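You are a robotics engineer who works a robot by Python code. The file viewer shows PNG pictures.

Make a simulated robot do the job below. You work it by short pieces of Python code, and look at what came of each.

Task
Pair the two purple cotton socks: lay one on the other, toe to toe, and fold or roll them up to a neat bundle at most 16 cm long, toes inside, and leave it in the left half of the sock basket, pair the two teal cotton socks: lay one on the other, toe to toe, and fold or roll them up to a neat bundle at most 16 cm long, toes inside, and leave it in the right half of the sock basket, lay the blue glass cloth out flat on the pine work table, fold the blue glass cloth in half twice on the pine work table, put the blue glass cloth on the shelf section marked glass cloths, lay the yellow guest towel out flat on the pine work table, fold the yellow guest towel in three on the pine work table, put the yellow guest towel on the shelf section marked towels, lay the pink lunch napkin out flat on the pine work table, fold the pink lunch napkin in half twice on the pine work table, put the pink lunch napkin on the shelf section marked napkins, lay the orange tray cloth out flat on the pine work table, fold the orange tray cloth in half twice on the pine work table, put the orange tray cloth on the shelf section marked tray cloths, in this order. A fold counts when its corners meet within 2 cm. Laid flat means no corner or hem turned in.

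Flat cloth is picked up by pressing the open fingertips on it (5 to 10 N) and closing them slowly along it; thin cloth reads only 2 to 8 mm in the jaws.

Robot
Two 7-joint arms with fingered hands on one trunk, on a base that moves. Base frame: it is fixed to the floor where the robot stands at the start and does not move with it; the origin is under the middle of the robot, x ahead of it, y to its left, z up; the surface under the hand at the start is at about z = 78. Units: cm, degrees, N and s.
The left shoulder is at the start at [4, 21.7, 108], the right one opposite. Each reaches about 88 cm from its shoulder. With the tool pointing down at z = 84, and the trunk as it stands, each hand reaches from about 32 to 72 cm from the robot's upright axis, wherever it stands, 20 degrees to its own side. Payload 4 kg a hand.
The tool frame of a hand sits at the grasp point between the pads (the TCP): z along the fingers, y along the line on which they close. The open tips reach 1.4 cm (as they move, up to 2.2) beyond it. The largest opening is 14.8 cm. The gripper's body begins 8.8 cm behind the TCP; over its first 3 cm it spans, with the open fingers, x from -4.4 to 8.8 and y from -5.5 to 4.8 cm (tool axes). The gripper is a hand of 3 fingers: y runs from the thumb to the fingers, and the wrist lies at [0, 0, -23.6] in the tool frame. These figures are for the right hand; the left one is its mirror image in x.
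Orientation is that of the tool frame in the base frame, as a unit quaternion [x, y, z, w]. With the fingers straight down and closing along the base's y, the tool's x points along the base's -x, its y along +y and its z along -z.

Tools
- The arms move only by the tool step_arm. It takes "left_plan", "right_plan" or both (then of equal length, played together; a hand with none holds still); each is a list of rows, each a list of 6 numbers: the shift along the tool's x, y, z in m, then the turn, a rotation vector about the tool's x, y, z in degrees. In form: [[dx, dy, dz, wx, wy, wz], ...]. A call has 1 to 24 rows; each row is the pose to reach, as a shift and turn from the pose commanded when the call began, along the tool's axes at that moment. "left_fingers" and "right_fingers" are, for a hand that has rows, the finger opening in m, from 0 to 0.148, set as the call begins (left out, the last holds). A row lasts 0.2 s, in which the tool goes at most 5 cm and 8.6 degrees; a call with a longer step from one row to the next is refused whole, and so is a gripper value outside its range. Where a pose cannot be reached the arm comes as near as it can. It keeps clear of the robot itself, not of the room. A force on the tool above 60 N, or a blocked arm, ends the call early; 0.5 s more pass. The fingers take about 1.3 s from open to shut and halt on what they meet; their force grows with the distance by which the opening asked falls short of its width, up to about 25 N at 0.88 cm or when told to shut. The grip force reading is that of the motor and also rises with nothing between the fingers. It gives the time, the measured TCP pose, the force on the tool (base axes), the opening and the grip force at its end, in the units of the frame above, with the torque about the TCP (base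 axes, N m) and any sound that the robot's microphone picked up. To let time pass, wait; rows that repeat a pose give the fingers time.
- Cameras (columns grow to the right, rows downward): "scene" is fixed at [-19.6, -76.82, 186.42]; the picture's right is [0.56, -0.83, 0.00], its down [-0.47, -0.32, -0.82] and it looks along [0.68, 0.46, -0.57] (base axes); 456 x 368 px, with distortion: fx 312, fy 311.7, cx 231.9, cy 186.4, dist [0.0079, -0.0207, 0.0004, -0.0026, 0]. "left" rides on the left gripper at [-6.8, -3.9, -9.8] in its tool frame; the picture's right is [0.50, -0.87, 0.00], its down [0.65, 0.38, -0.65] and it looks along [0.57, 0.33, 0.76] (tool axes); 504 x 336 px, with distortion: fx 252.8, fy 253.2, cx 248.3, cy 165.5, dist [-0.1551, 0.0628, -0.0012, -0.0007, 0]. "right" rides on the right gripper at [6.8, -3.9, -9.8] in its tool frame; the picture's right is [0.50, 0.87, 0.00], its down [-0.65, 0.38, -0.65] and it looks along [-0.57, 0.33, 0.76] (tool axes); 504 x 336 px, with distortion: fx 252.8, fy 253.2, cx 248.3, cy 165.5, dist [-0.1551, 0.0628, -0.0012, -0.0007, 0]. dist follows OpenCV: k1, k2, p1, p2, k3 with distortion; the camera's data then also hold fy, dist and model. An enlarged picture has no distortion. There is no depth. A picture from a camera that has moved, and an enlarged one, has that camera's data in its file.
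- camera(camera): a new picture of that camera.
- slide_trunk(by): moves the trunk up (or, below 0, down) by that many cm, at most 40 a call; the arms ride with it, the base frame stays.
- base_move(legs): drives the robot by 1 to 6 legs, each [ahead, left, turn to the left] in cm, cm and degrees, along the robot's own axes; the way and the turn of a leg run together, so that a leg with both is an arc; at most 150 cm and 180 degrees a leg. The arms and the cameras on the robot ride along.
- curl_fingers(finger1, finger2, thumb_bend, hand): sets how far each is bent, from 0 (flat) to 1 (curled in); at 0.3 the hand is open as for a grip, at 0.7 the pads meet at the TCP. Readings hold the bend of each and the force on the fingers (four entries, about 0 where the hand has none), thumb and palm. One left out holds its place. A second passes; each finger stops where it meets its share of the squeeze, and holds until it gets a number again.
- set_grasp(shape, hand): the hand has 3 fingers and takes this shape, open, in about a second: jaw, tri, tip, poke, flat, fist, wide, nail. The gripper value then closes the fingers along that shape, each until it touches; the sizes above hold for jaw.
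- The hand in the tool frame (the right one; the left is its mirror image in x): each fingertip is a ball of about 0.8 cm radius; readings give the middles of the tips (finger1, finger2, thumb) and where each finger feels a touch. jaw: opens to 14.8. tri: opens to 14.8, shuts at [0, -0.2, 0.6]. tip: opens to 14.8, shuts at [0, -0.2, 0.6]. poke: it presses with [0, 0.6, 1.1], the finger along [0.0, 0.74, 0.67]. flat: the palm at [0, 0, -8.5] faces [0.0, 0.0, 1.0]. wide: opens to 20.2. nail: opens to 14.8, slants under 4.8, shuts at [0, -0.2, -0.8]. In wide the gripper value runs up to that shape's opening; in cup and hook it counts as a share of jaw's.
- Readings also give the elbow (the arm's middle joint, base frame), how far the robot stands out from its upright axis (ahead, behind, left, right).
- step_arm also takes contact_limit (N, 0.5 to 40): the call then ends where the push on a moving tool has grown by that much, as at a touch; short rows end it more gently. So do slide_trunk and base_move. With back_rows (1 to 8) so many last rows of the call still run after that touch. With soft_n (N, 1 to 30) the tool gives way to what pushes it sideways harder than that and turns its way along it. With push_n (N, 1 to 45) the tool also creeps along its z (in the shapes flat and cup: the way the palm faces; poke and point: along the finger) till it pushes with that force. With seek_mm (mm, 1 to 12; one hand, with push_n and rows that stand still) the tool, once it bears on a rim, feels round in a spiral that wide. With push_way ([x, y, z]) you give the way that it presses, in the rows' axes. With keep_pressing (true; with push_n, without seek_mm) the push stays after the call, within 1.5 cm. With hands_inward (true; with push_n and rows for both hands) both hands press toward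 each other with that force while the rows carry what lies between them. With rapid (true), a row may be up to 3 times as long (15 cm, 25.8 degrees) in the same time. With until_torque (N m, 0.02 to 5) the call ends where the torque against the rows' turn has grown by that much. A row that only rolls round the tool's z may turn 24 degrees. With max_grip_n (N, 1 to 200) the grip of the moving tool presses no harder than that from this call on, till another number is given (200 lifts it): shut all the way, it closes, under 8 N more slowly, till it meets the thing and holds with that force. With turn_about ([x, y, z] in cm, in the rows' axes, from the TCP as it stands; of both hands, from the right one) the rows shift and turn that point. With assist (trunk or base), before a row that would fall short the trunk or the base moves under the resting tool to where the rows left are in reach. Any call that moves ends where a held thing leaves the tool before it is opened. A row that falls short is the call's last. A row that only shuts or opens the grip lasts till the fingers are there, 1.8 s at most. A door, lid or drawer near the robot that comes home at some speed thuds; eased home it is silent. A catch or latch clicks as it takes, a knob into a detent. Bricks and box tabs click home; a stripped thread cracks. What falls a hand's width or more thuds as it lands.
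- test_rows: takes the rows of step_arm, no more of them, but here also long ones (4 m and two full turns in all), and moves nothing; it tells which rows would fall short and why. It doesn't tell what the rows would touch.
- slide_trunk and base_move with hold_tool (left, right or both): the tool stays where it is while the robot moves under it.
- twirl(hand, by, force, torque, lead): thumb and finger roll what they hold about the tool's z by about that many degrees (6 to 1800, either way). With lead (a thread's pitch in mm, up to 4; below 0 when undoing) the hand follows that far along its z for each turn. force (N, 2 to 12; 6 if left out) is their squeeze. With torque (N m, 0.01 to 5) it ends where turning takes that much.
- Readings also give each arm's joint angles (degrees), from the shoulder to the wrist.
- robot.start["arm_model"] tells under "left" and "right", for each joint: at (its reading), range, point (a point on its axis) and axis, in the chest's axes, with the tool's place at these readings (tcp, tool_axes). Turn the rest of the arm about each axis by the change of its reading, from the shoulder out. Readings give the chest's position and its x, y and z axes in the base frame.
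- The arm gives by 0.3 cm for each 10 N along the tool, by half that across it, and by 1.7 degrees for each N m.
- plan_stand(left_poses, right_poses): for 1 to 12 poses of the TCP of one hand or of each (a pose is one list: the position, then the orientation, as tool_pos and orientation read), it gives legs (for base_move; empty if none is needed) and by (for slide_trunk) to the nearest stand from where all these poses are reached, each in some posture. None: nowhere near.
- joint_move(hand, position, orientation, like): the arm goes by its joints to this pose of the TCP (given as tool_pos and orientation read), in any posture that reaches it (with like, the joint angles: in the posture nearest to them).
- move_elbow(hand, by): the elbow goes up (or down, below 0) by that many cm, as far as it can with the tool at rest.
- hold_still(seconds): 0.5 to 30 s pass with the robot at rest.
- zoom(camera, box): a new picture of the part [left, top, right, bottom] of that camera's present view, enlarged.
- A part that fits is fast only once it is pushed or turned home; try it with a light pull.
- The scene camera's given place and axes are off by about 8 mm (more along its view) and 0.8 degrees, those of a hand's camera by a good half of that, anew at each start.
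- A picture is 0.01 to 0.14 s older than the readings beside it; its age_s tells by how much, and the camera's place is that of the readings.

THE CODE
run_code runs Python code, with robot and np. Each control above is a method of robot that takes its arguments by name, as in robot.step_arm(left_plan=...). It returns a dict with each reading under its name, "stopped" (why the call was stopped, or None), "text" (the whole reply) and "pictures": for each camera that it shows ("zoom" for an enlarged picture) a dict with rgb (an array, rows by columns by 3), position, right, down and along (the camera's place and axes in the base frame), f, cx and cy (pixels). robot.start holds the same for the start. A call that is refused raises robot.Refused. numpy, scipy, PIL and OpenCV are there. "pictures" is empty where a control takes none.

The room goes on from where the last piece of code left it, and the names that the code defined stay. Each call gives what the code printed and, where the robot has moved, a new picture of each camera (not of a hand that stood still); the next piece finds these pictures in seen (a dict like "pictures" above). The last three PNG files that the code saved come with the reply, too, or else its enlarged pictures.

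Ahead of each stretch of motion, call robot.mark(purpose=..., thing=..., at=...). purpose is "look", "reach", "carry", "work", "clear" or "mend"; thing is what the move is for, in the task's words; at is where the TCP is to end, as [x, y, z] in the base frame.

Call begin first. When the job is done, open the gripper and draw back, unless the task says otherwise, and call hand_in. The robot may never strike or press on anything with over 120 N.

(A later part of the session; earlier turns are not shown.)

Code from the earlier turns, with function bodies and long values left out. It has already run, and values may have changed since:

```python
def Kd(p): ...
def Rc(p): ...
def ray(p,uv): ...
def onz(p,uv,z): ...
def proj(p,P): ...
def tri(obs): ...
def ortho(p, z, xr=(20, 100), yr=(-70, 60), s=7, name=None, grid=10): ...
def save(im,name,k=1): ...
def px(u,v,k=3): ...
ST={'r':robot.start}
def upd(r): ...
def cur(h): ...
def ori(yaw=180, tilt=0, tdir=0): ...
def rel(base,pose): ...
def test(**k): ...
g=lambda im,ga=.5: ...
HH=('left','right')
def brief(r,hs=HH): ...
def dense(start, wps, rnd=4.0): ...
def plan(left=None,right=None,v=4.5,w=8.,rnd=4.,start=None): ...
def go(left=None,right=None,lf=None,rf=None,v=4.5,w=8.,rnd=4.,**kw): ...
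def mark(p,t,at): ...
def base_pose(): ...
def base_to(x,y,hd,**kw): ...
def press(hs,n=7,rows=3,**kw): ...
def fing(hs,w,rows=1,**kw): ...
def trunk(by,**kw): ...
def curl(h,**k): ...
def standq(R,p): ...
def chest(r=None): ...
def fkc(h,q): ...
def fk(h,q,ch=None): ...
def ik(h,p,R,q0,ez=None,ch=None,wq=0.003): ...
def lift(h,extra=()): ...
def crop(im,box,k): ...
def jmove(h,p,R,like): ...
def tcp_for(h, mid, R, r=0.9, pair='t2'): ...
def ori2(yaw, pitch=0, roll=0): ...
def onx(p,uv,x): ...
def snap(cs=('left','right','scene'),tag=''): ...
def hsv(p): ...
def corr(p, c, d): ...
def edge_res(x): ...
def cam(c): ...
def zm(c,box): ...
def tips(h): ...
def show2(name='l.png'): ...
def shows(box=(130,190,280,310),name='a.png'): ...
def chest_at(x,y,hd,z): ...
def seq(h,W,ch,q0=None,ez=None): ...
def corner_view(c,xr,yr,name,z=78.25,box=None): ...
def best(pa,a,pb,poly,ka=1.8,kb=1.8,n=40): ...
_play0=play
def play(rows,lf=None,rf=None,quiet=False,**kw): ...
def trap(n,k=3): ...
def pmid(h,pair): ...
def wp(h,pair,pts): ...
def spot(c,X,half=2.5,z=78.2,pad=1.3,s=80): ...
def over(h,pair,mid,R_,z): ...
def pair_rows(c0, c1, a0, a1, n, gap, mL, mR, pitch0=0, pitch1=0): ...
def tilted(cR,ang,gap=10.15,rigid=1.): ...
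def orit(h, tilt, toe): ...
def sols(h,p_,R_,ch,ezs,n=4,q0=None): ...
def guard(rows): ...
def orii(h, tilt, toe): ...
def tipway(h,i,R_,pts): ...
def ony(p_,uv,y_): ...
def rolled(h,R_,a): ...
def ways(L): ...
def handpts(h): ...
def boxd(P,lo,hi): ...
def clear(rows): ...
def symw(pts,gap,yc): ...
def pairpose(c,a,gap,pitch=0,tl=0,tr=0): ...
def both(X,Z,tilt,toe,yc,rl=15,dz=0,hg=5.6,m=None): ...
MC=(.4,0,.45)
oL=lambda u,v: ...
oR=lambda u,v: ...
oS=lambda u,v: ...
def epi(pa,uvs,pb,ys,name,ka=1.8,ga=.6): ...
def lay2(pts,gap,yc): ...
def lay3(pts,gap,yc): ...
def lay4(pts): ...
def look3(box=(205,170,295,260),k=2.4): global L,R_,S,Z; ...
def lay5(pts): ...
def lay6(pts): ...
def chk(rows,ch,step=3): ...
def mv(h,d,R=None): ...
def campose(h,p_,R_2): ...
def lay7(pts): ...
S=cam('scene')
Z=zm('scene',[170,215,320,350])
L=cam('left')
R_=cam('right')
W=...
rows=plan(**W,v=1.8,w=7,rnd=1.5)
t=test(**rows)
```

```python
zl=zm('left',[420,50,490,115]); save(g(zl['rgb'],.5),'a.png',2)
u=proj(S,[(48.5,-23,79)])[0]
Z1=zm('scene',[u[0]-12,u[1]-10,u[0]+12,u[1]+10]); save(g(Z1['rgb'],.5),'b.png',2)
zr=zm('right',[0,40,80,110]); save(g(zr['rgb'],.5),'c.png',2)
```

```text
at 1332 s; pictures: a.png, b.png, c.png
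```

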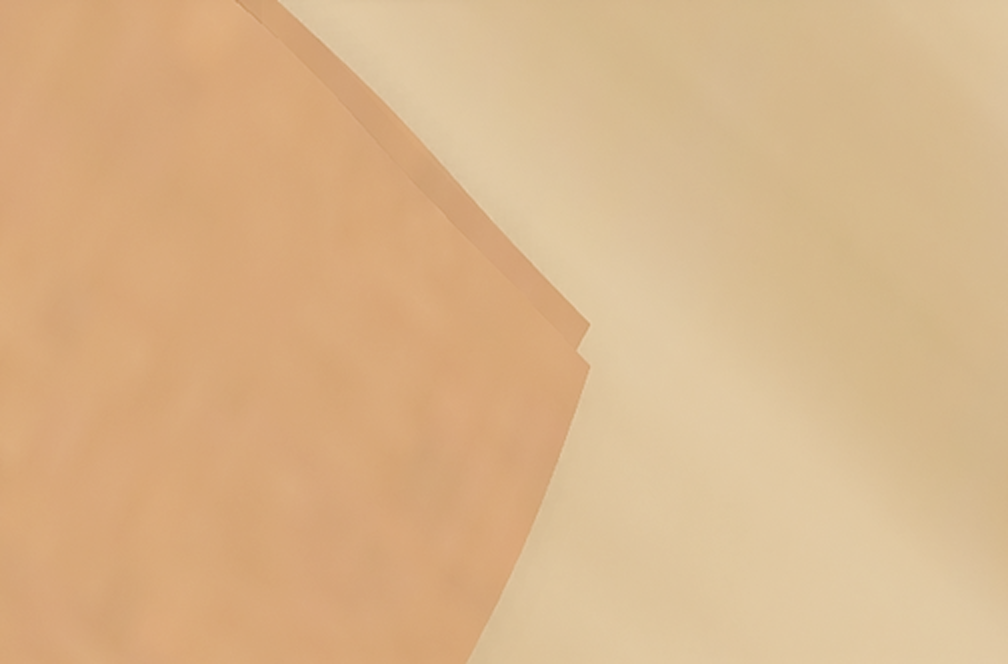

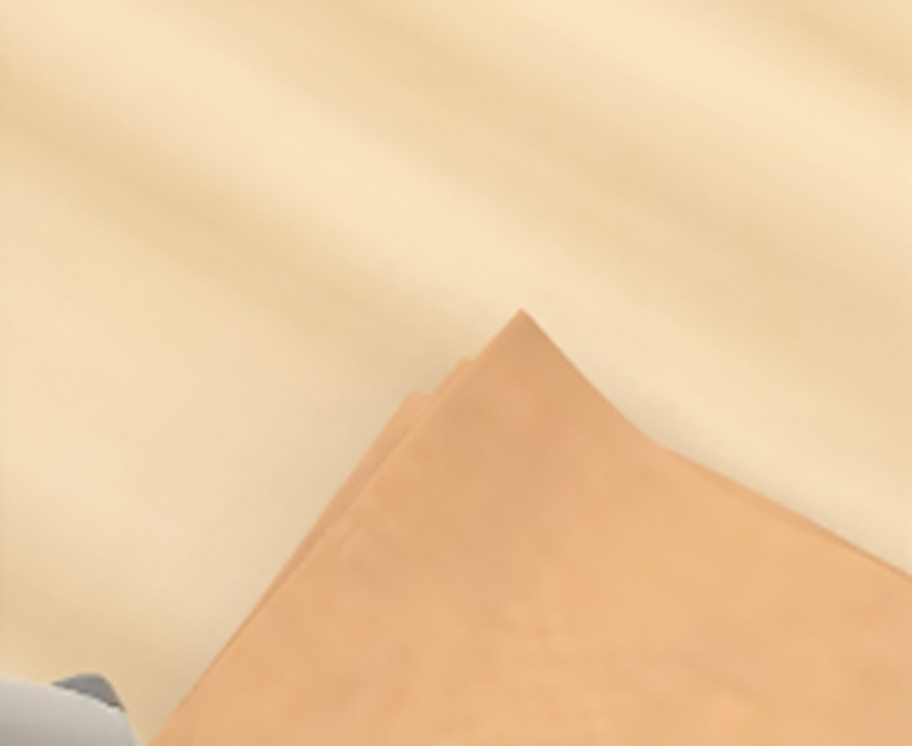

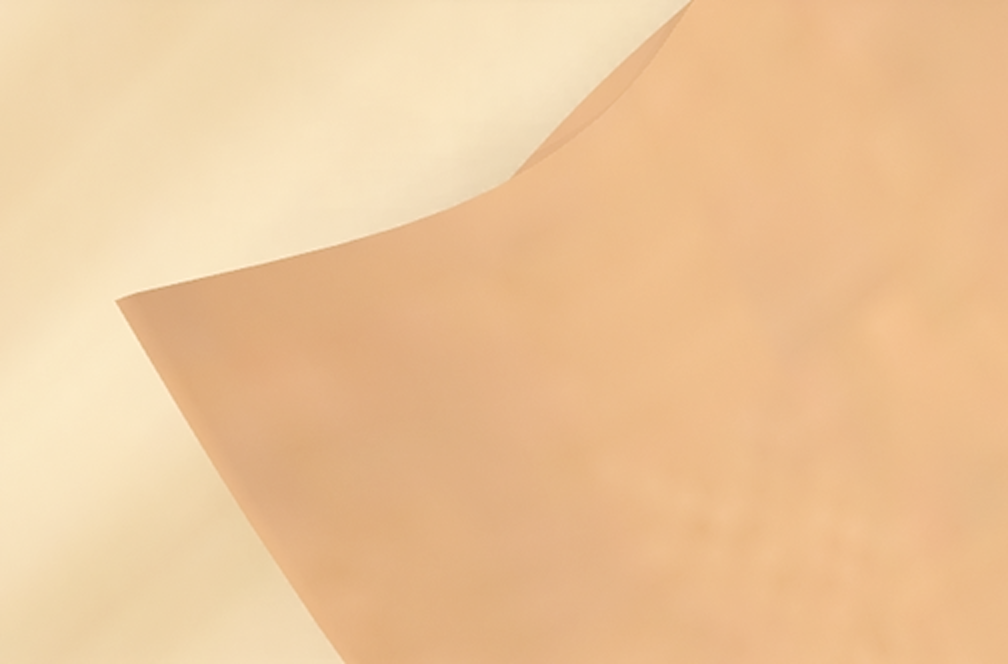

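```python
print(tri([(Z1,px(521,308,2)),(zr,px(116,299,2))]))
for z in (78.3,78.8,79.3): print(z,onz(Z1,[px(463,358,2),px(413,392,2)],z).round(2).tolist(), onz(zl,[px(591,324,2),px(591,367,2)],z).round(2).tolist())
```

```text
(array([ 48.83, -23.57,  80.52]), [0.05872011621717605, 0.058720116217169736])
78.3 [[49.21, -22.28, 78.3], [48.38, -22.04, 78.3]] [[49.42, -40.59, 78.3], [49.13, -40.83, 78.3]]
78.8 [[48.89, -22.53, 78.8], [48.07, -22.29, 78.8]] [[48.98, -39.92, 78.8], [48.7, -40.16, 78.8]]
79.3 [[48.58, -22.79, 79.3], [47.75, -22.55, 79.3]] [[48.53, -39.25, 79.3], [48.26, -39.48, 79.3]]
at 1332 s; pictures: none, as the robot has not moved
```

```python
mark('clear','orange tray cloth',(47,-42,86))
curl('left',finger2=.575); curl('right',finger2=.575)
rows=plan(left=[mv('left',(0.2,0,3)),(np.array([41,-22,87.5]),ori2(150,18)),(np.array([47,-21,86.]),ori2(150,4))],right=[mv('right',(0.2,0,3)),(np.array([41,-40,87.5]),ori2(210,18)),(np.array([48.5,-42,85.]),ori2(210,0))],v=3,w=8,rnd=2.5)
clear(rows); t=test(**rows)
if 'every row' in t['text']:
    r=play(rows)
    look3((195,255,275,325))
```

```text
left bend [0.25, 0.58, 0.74] tips [[-7.55, 4.41, 0.29], [2.72, 1.55, 0.65], [-0.03, -0.14, 0.17]] w 7.35 g 0.1 ff [0.1, 0.1, 0.1, 0.0, 0.0, 0.1] F [-0.3, 0.2, -0.2] None
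right bend [0.25, 0.58, 0.73] tips [[7.63, 4.37, 0.3], [-2.51, 1.49, 0.55], [0.07, -0.08, 0.2]] w 7.29 g 0.0 ff [0.0, 0.1, 0.0, 0.0, 0.1, 0.0] F [-0.2, -0.5, -0.4] None
left table [1.8, 4.1, 5.9, 6.8, 6.7, 6.4, 6.3]
right table [2.1, 4.4, 6.1, 6.9, 6.4, 5.8, 5.6]
every row is in reach
left fingertips at the last pose, as now bent (base frame): [[47.1, -12.2, 85.9], [44.4, -22.5, 85.3], [47.2, -21.1, 86.0]]
right fingertips at the last pose, as now bent (base frame): [[48.7, -50.7, 84.7], [45.9, -40.5, 84.4], [48.7, -42.0, 84.8]]
L p [47.0, -21.08, 86.14] F [0.5, 0.2, -0.2] w 7.34 g 0.1 q [101, 22, -105, 87, -111, 93, 6] el [30, 2, 114]
R p [48.67, -42.09, 85.14] F [0.3, 1.1, -1.0] w 7.29 g 0.1 q [101, 21, -108, 78, -105, 93, -4] el [29, -62, 114]
at 1336 s; pictures: scene, right, left, z.png, l.png, r.png
```

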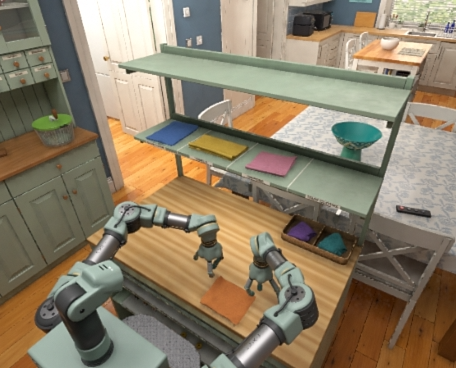

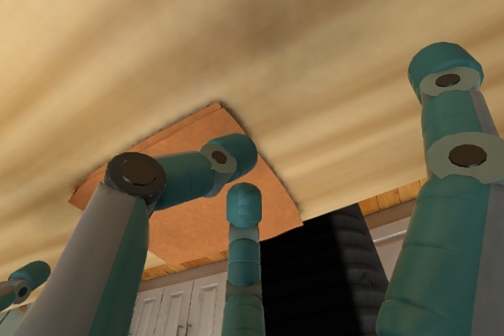

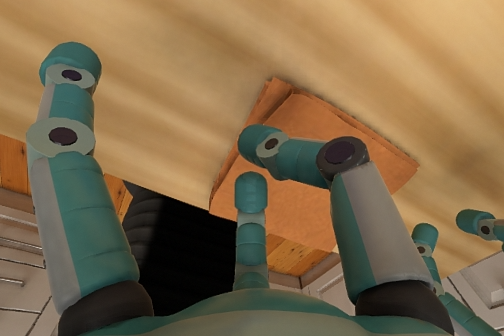

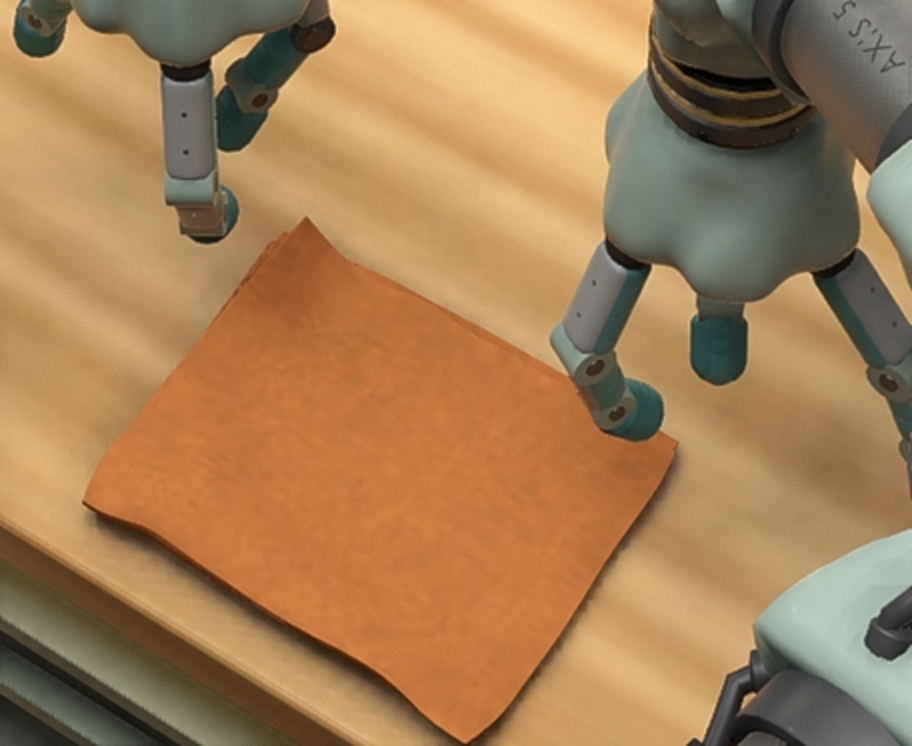

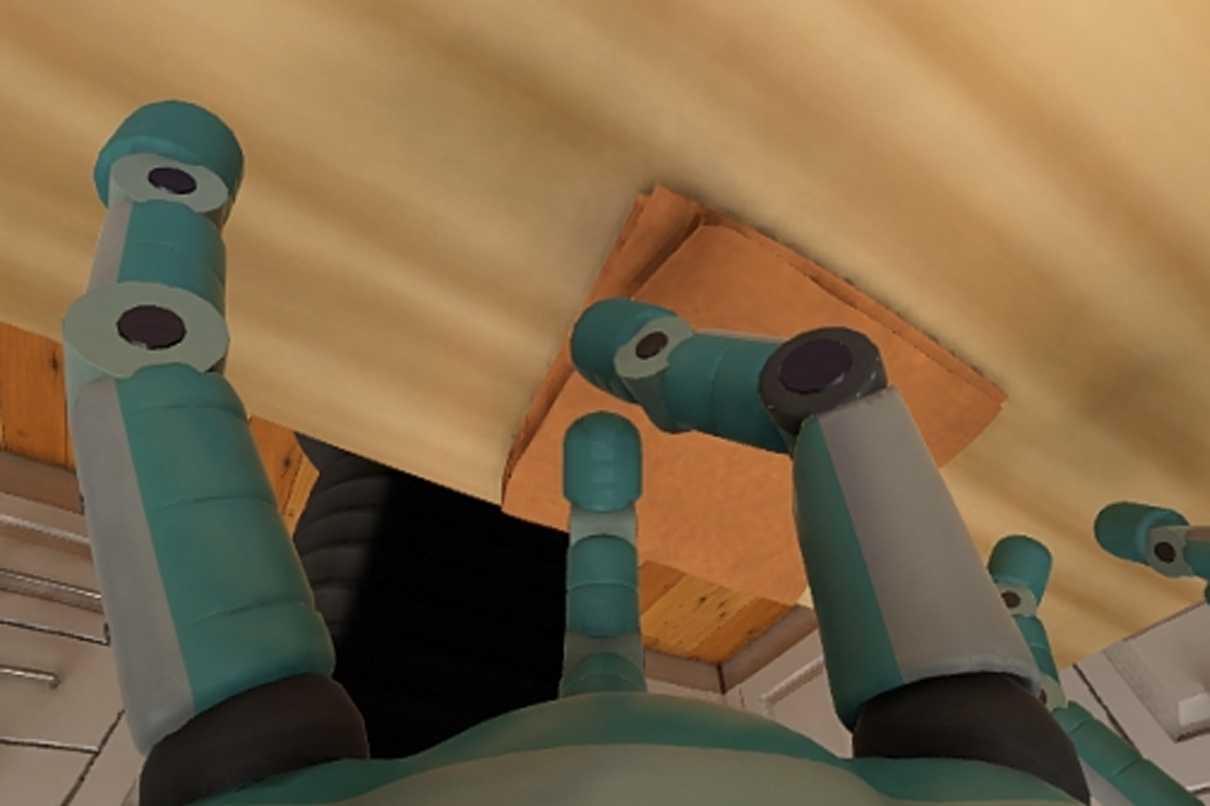

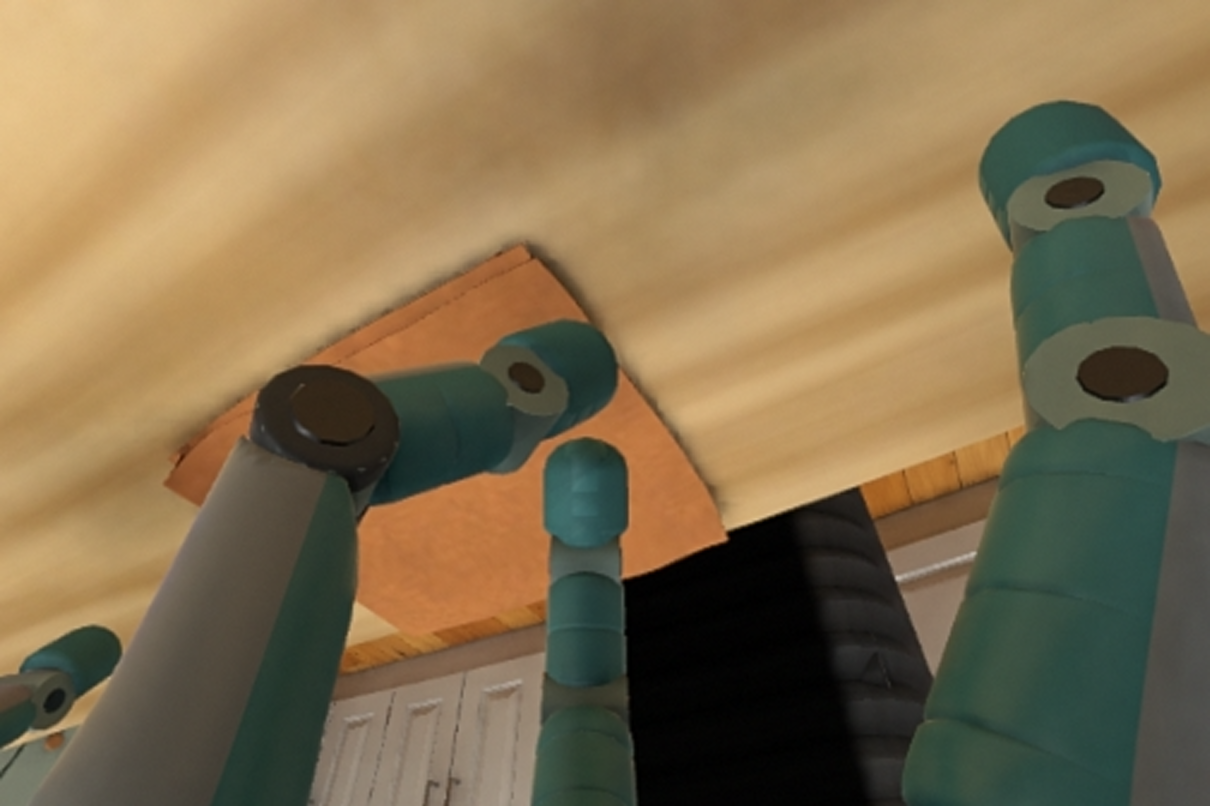

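```python
zr=zm('right',[175,85,255,150]); save(g(zr['rgb'],.5),'a.png',2)
zl=zm('left',[350,115,430,185]); save(g(zl['rgb'],.5),'b.png',2)
zl2=zm('left',[245,65,355,135]); save(g(zl2['rgb'],.5),'c.png',2)
print(R_['position'],L['position'])
```

```text
[ 54.97 -45.91  94.61] [ 53.25 -17.1   96.96]
at 1336 s; pictures: a.png, b.png, c.png
```

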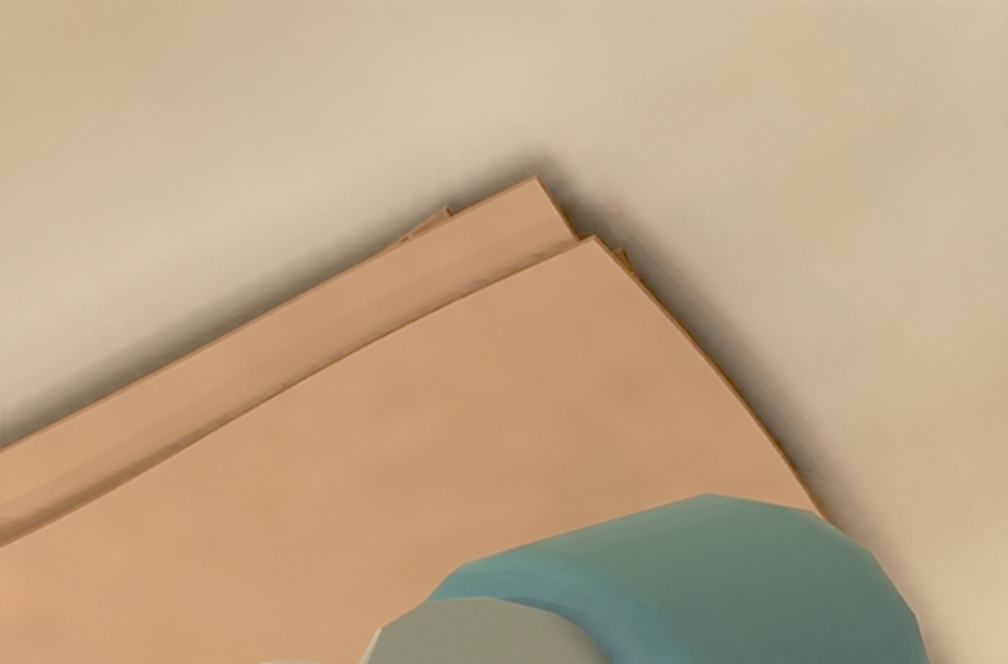

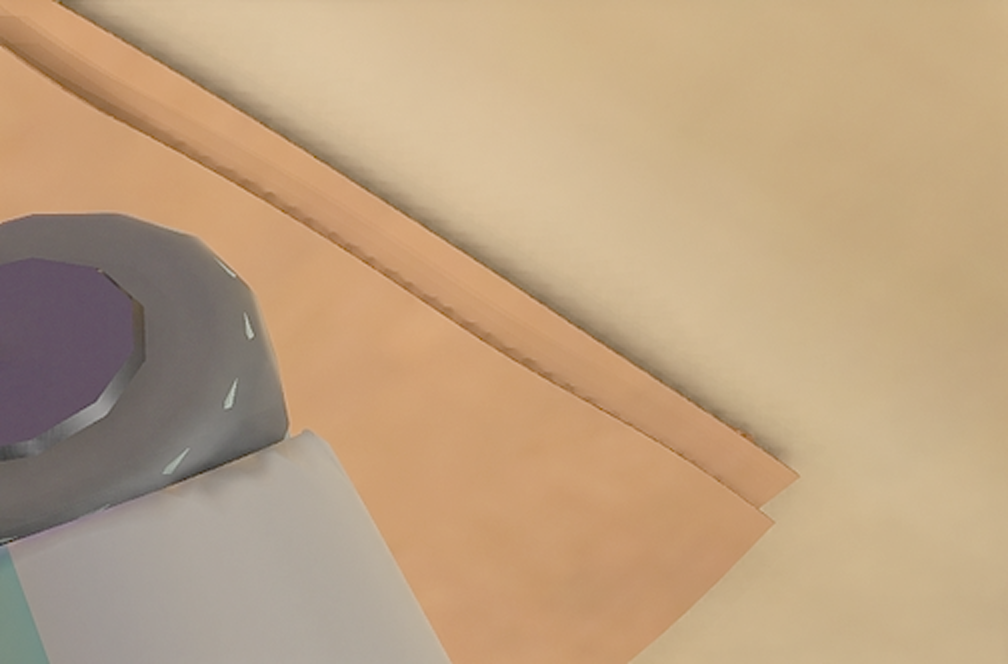

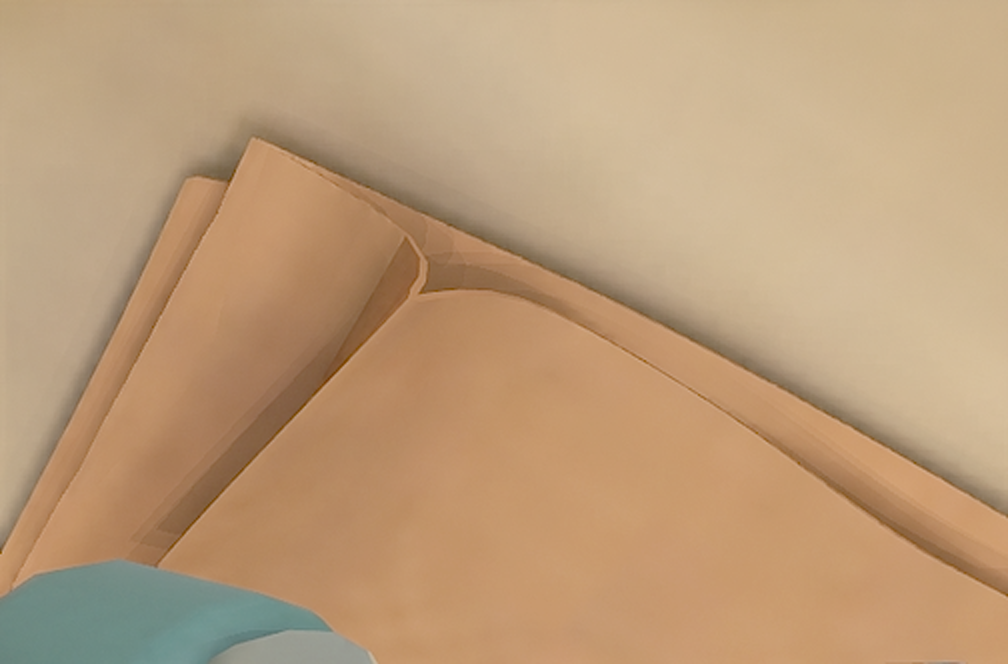

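```python
print([onz(zr,[px(*p_,2)],z_).round(2).tolist() for p_,z_ in (((595,237),79.15),((537,177),78.85),((447,207),78.5),((624,249),78.2))])
R0=ori2(150,4)
mark('work','orange tray cloth',(50.6,-21.4,80.2))
play(plan(left=tipway('left',1,R0,[(47.3,-24.6,83.3),(47.8,-24.7,82.0)]),v=2.5,rnd=1))
rows={'left':tipway('left',1,R0,[(47.9,-24.4,81.4),(47.9,-23.9,80.9),(47.9,-23.4,80.35),(47.9,-23.0,79.85),(47.9,-22.8,79.5)])}
r=_play0(rows); print(tips('left').round(1))
r=press('left',4,4); print(tips('left').round(1))
mark('clear','orange tray cloth',(49,-18,87))
r=play(plan(left=[mv('left',(0,0.1,2)),mv('left',(-1,2.5,6.5))],v=2.5,rnd=1.5))
look3((195,255,275,325))
```

```text
[[[48.83, -40.46, 79.15]], [[49.28, -40.26, 78.85]], [[49.28, -39.46, 78.5]], [[48.27, -40.26, 78.2]]]
L p [50.63, -23.02, 82.89] F [0.0, -0.3, 0.0] w 7.34 g 0.1 q [97, 16, -106, 74, -111, 91, 0] el [31, -2, 112]
L p [50.58, -21.27, 80.2] F [-0.8, 0.4, -0.2] w 7.34 g 0.1 q [94, 18, -106, 76, -112, 88, 2] el [31, 0, 110]
[[ 50.5 -12.5  79.9]
 [ 47.9 -22.9  79.4]
 [ 50.7 -21.3  80. ]]
L p [50.48, -21.25, 79.99] F [-0.6, -0.1, 3.8] w 7.34 g 0.1 q [94, 18, -106, 75, -112, 88, 2] el [31, 0, 110]
[[ 50.4 -12.5  79.7]
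 [ 47.8 -22.8  79.3]
 [ 50.6 -21.3  79.8]]
L p [49.31, -18.59, 86.3] F [0.0, 0.4, 0.2] w 7.34 g 0.0 q [101, 23, -106, 81, -110, 93, -1] el [30, 3, 114]
at 1341 s; pictures: scene, left, z.png, l.png, r.png
```

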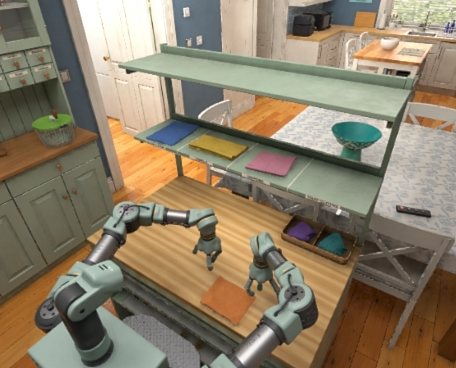

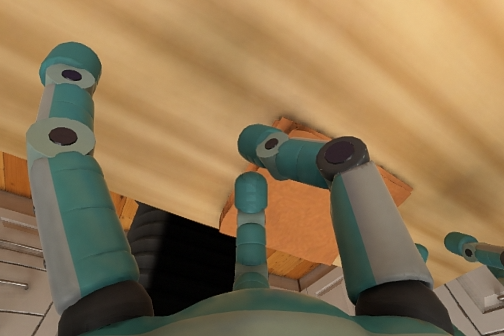

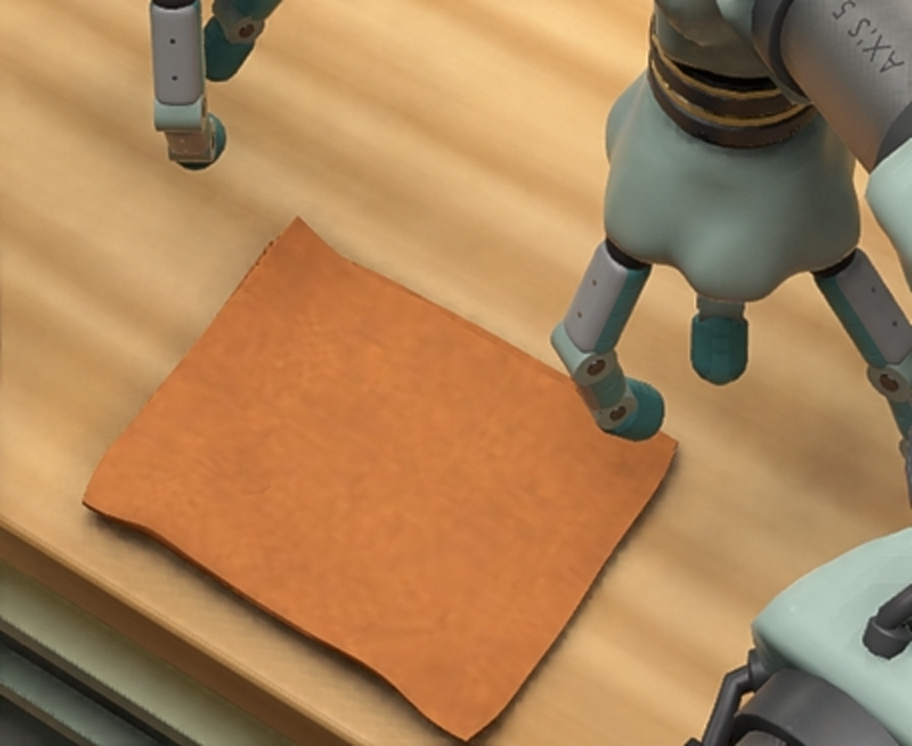

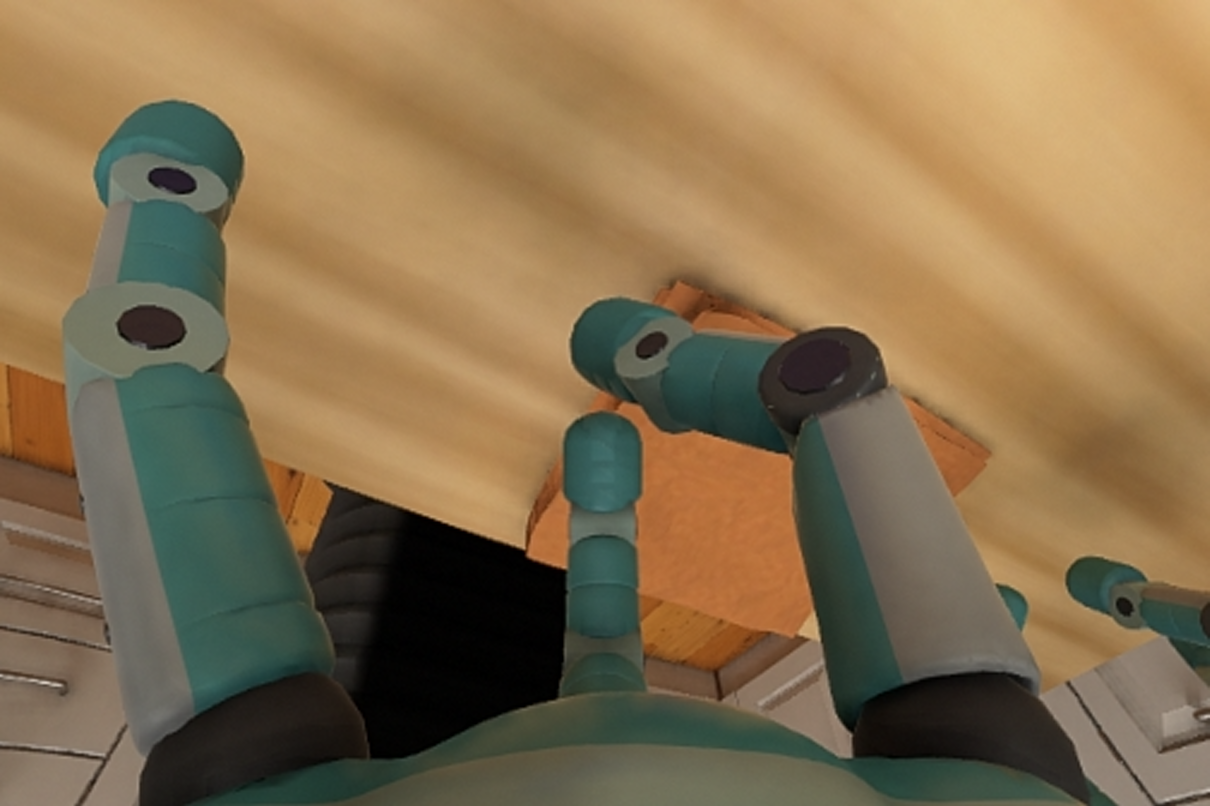

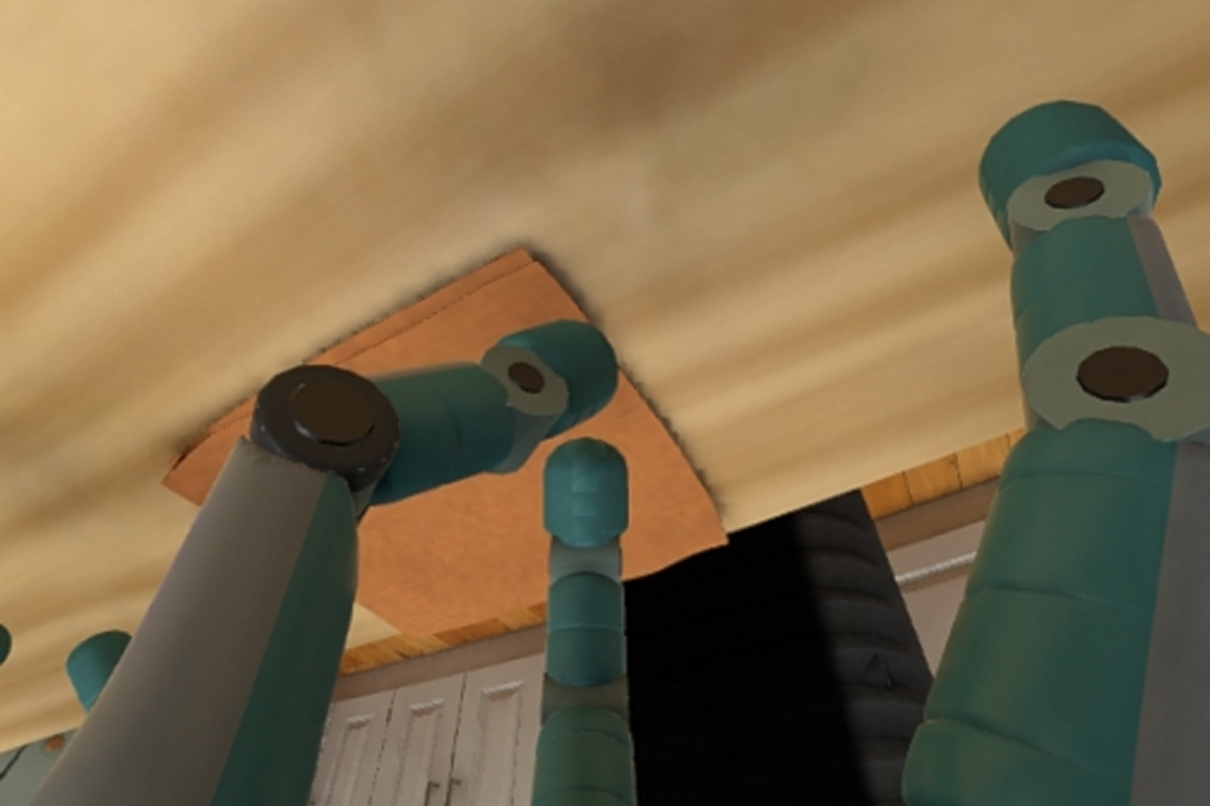

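```python
print('crease',tri([(Z,px(298,216,2)),(R_,px(162,483,2.4))]))
print('NL',tri([(Z,px(83,503,2)),(L,px(525,557,2.4))]))
print('NR',tri([(Z,px(467,742,2)),(R_,px(727,544,2.4))]))
print('FR',tri([(Z,px(678,446,2)),(R_,px(537,261,2.4))]))
save(np.hstack([ortho(p,79,(28,58),(-46,-16),16,grid=5)[0] for p in (L,R_,Z)]),'o.png')
zl2=zm('left',[265,105,335,150]); save(g(zl2['rgb'],.5),'c.png',2)
```

```text
crease (array([ 48.87, -23.08,  80.08]), [0.0496669856263913, 0.04966698562640184])
NL (array([ 34.36, -23.65,  79.35]), [0.00637353452663801, 0.00637353452663357])
NR (array([ 34.11, -40.42,  79.44]), [0.16899049501828267, 0.1689904950182754])
FR (array([ 48.66, -40.44,  78.74]), [0.13808550341003806, 0.13808550341004272])
at 1341 s; pictures: o.png, c.png
```

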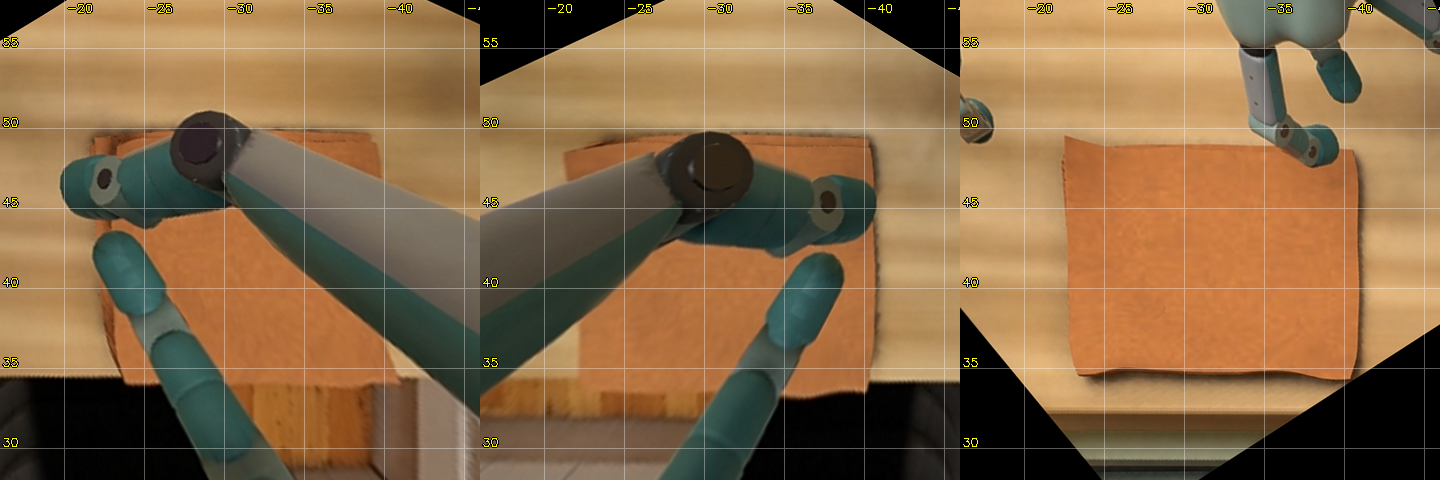

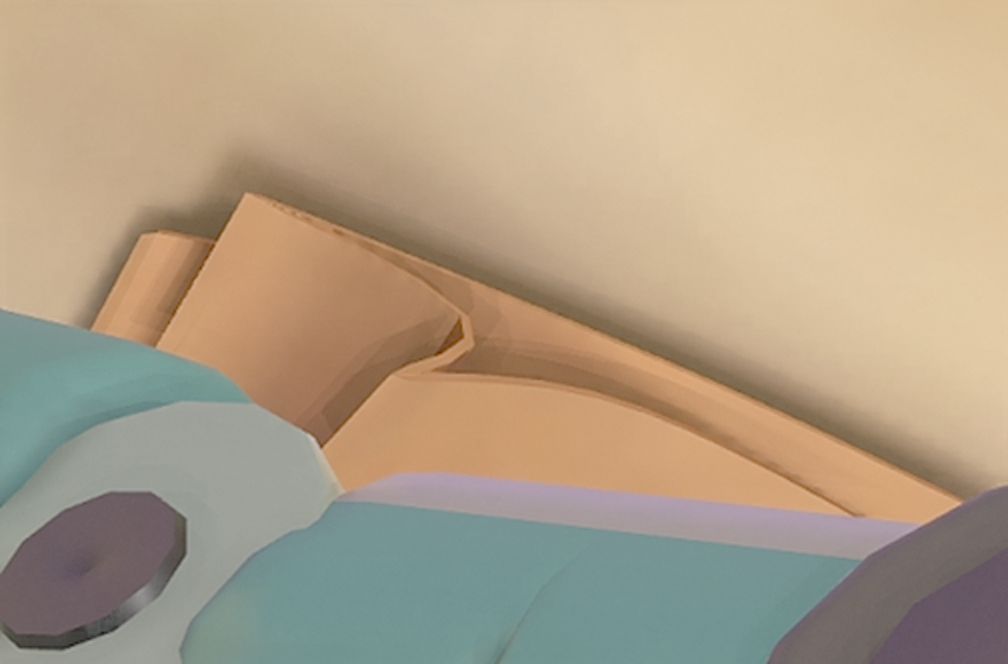

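```python
mark('reach','orange tray cloth',(43.2,-31.8,80))
r=go(left=[(np.array([42,-15.5,92.]),ori(150))],right=[(np.array([44,-33,84.5]),ori(210)),(np.array([43.2,-31.8,80.5]),ori(210))],rf=8.2,v=2,rnd=2)
print(tips('right').round(1))
r=press('right',3.5,5); print(tips('right').round(1))
```

```text
L p [42.02, -15.56, 91.93] F [-0.1, 0.9, -0.1] w 7.34 g 0.1 q [109, 32, -105, 97, -106, 100, 2] el [26, 8, 118]
R p [43.31, -31.68, 80.44] F [0.4, -1.3, -0.1] w 8.15 g 0.0 q [96, 11, -107, 84, -109, 89, 15] el [31, -56, 111]
[[ 43.3 -36.5  79.8]
 [ 39.2 -29.3  79.9]
 [ 47.5 -29.2  79.8]]
R p [43.21, -31.78, 79.62] F [-0.4, 0.6, 3.0] w 8.16 g 0.0 q [95, 11, -107, 84, -109, 89, 15] el [31, -56, 110]
[[ 43.2 -36.6  79. ]
 [ 39.1 -29.4  79.1]
 [ 47.4 -29.3  78.9]]
at 1345 s; pictures: scene, right, left
```

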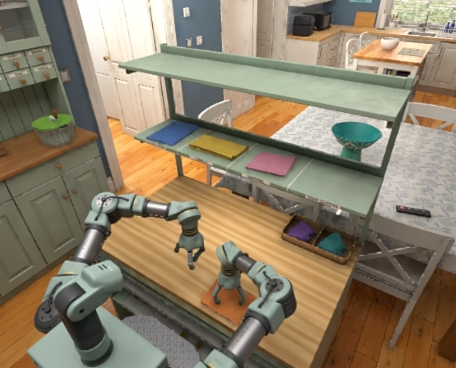

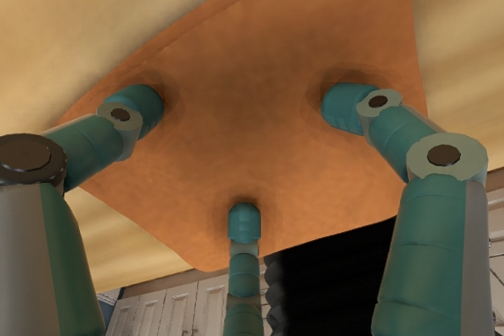

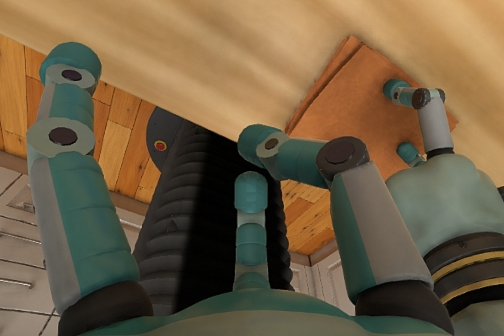

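```python
mark('work','orange tray cloth',(38.2,-31.8,79.6))
p0,R0=cur('right')
r=play({'right':[(p0+[-5.0*k,0,0],R0) for k in trap(7,2)]},push_n=3)
look3((180,262,265,335))
save(np.hstack([ortho(p,78.9,(24,54),(-46,-16),16,grid=5)[0] for p in (L,R_,Z)]),'r.png')
```

```text
R p [38.13, -31.66, 79.7] F [1.1, 0.4, 2.5] w 8.12 g 0.1 q [96, 13, -107, 97, -112, 88, 26] el [31, -58, 111]
at 1348 s; pictures: scene, right, z.png, l.png, r.png
```

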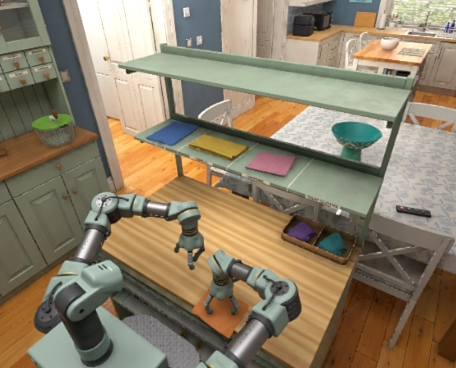

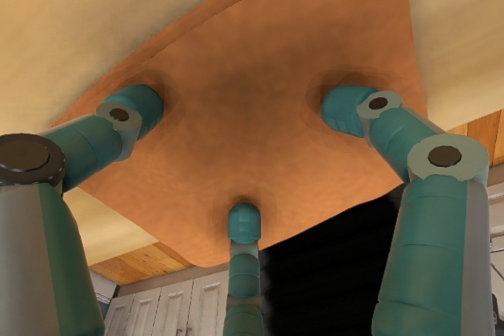

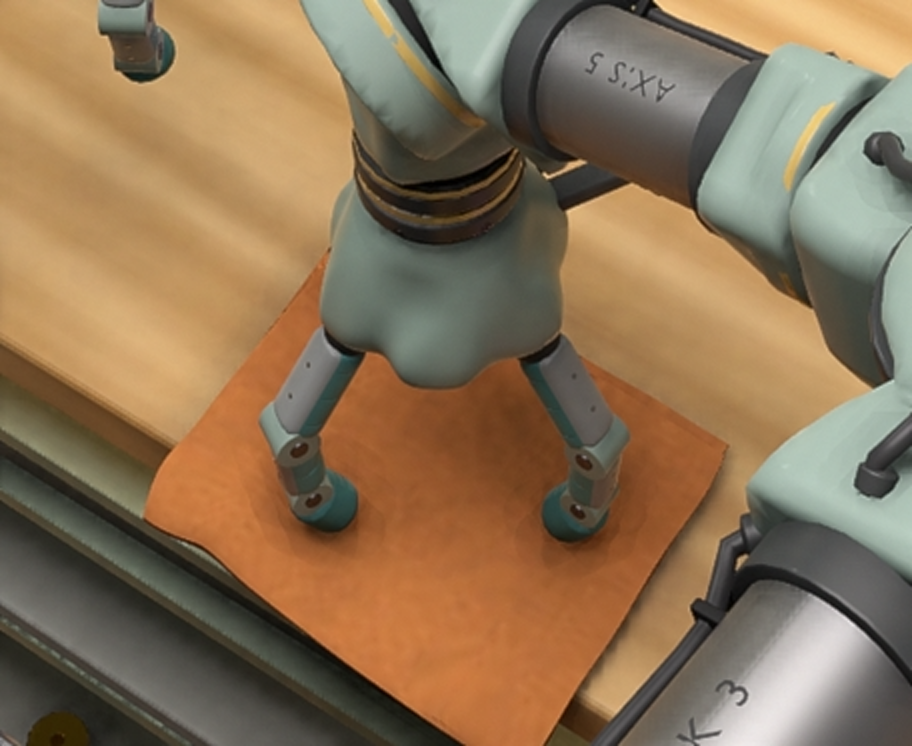

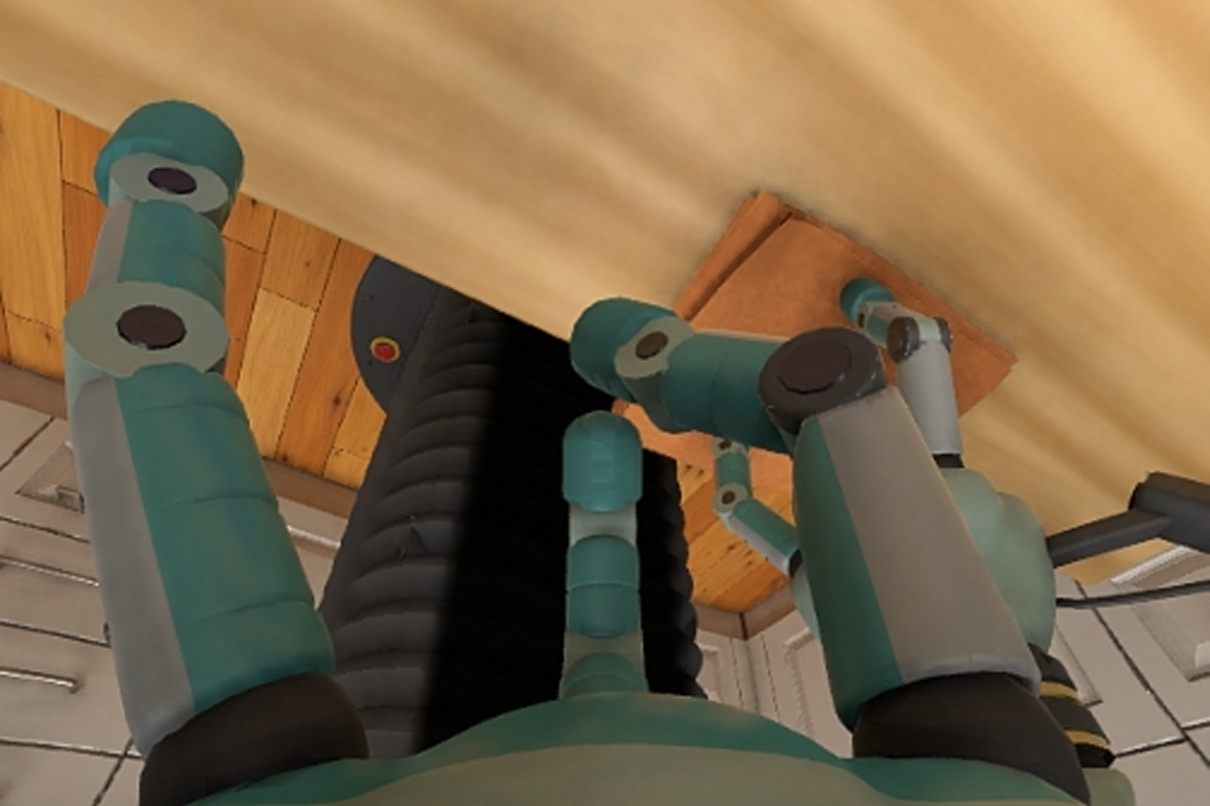

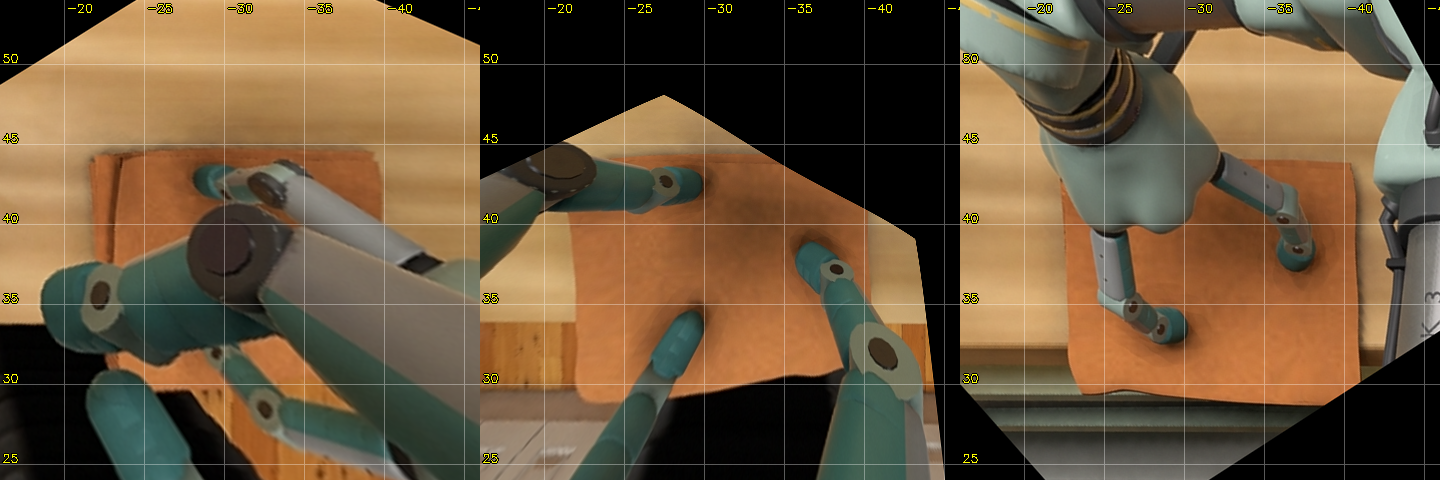

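```python
mark('reach','orange tray cloth',[23.5,-38.2,77.8])
r=go(right=[mv('right',(0,0,2)),mv('right',(0,-3,7))],v=3,rnd=1.5)
if r.get('stopped'): raise SystemExit
base_to(-27,-31.8,0)
trunk(114.5-ST['r']['chest position'][2])
P_=both(23.5,77.8,70,38,-31.8,hg=6.4,m=MC)
rows=plan(**ways([P_]),v=4,w=8); print(len(rows['left'])); clear(rows)
t_=test(**rows)
if 'every row' in t_['text']:
    r=play(rows,lf=6,rf=6)
    for h in HH: curl(h,finger1=.54,finger2=.52,thumb_bend=.42)
    for h in HH: print(tips(h).round(1))
    look3((170,270,260,345),k=2)
```

```text
R p [38.04, -34.74, 86.58] F [0.1, 1.0, 0.7] w 8.26 g 0.1 q [103, 19, -104, 101, -108, 93, 22] el [30, -61, 116]
base [-27.35, -31.68, -0.5] None
chest [-26.53, -31.61, 114.55] None
12
every row is in reach
left fingertips at the last pose, as now bent (base frame): [[21.6, -23.8, 69.8], [22.0, -28.2, 79.5], [23.2, -25.5, 78.3]]
right fingertips at the last pose, as now bent (base frame): [[22.6, -38.9, 73.4], [21.1, -34.1, 80.2], [26.7, -40.6, 80.6]]
L p [22.94, -25.47, 78.32] F [0.4, 0.3, -0.1] w 6.06 g 0.0 q [6, 29, -33, 113, -162, 30, 52] el [-17, 6, 82]
R p [23.01, -38.2, 78.09] F [-0.4, -0.1, 0.0] w 6.01 g 0.1 q [8, 30, -36, 112, -162, 29, 54] el [-17, -70, 83]
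left bend [0.54, 0.52, 0.43] tips [[-3.26, 1.88, 0.62], [3.67, 2.09, 0.61], [0.01, -5.99, 0.57]] w 7.05 g 0.1 ff [0.0, 0.1, 0.1, 0.1, 0.0, 0.0] F [0.3, 0.3, 0.1] None
right bend [0.54, 0.52, 0.43] tips [[3.22, 1.9, 0.61], [-3.56, 2.01, 0.61], [-0.07, -5.98, 0.6]] w 6.95 g 0.1 ff [0.0, 0.0, 0.0, 0.0, 0.0, 0.1] F [0.8, -0.4, 0.2] None
[[ 22.7 -25.1  74.5]
 [ 21.4 -29.1  80.1]
 [ 27.2 -22.5  81.3]]
[[ 22.8 -38.6  74.4]
 [ 21.6 -34.8  79.9]
 [ 27.3 -41.2  81.2]]
at 1358 s; pictures: scene, right, left, z.png, l.png, r.png
```

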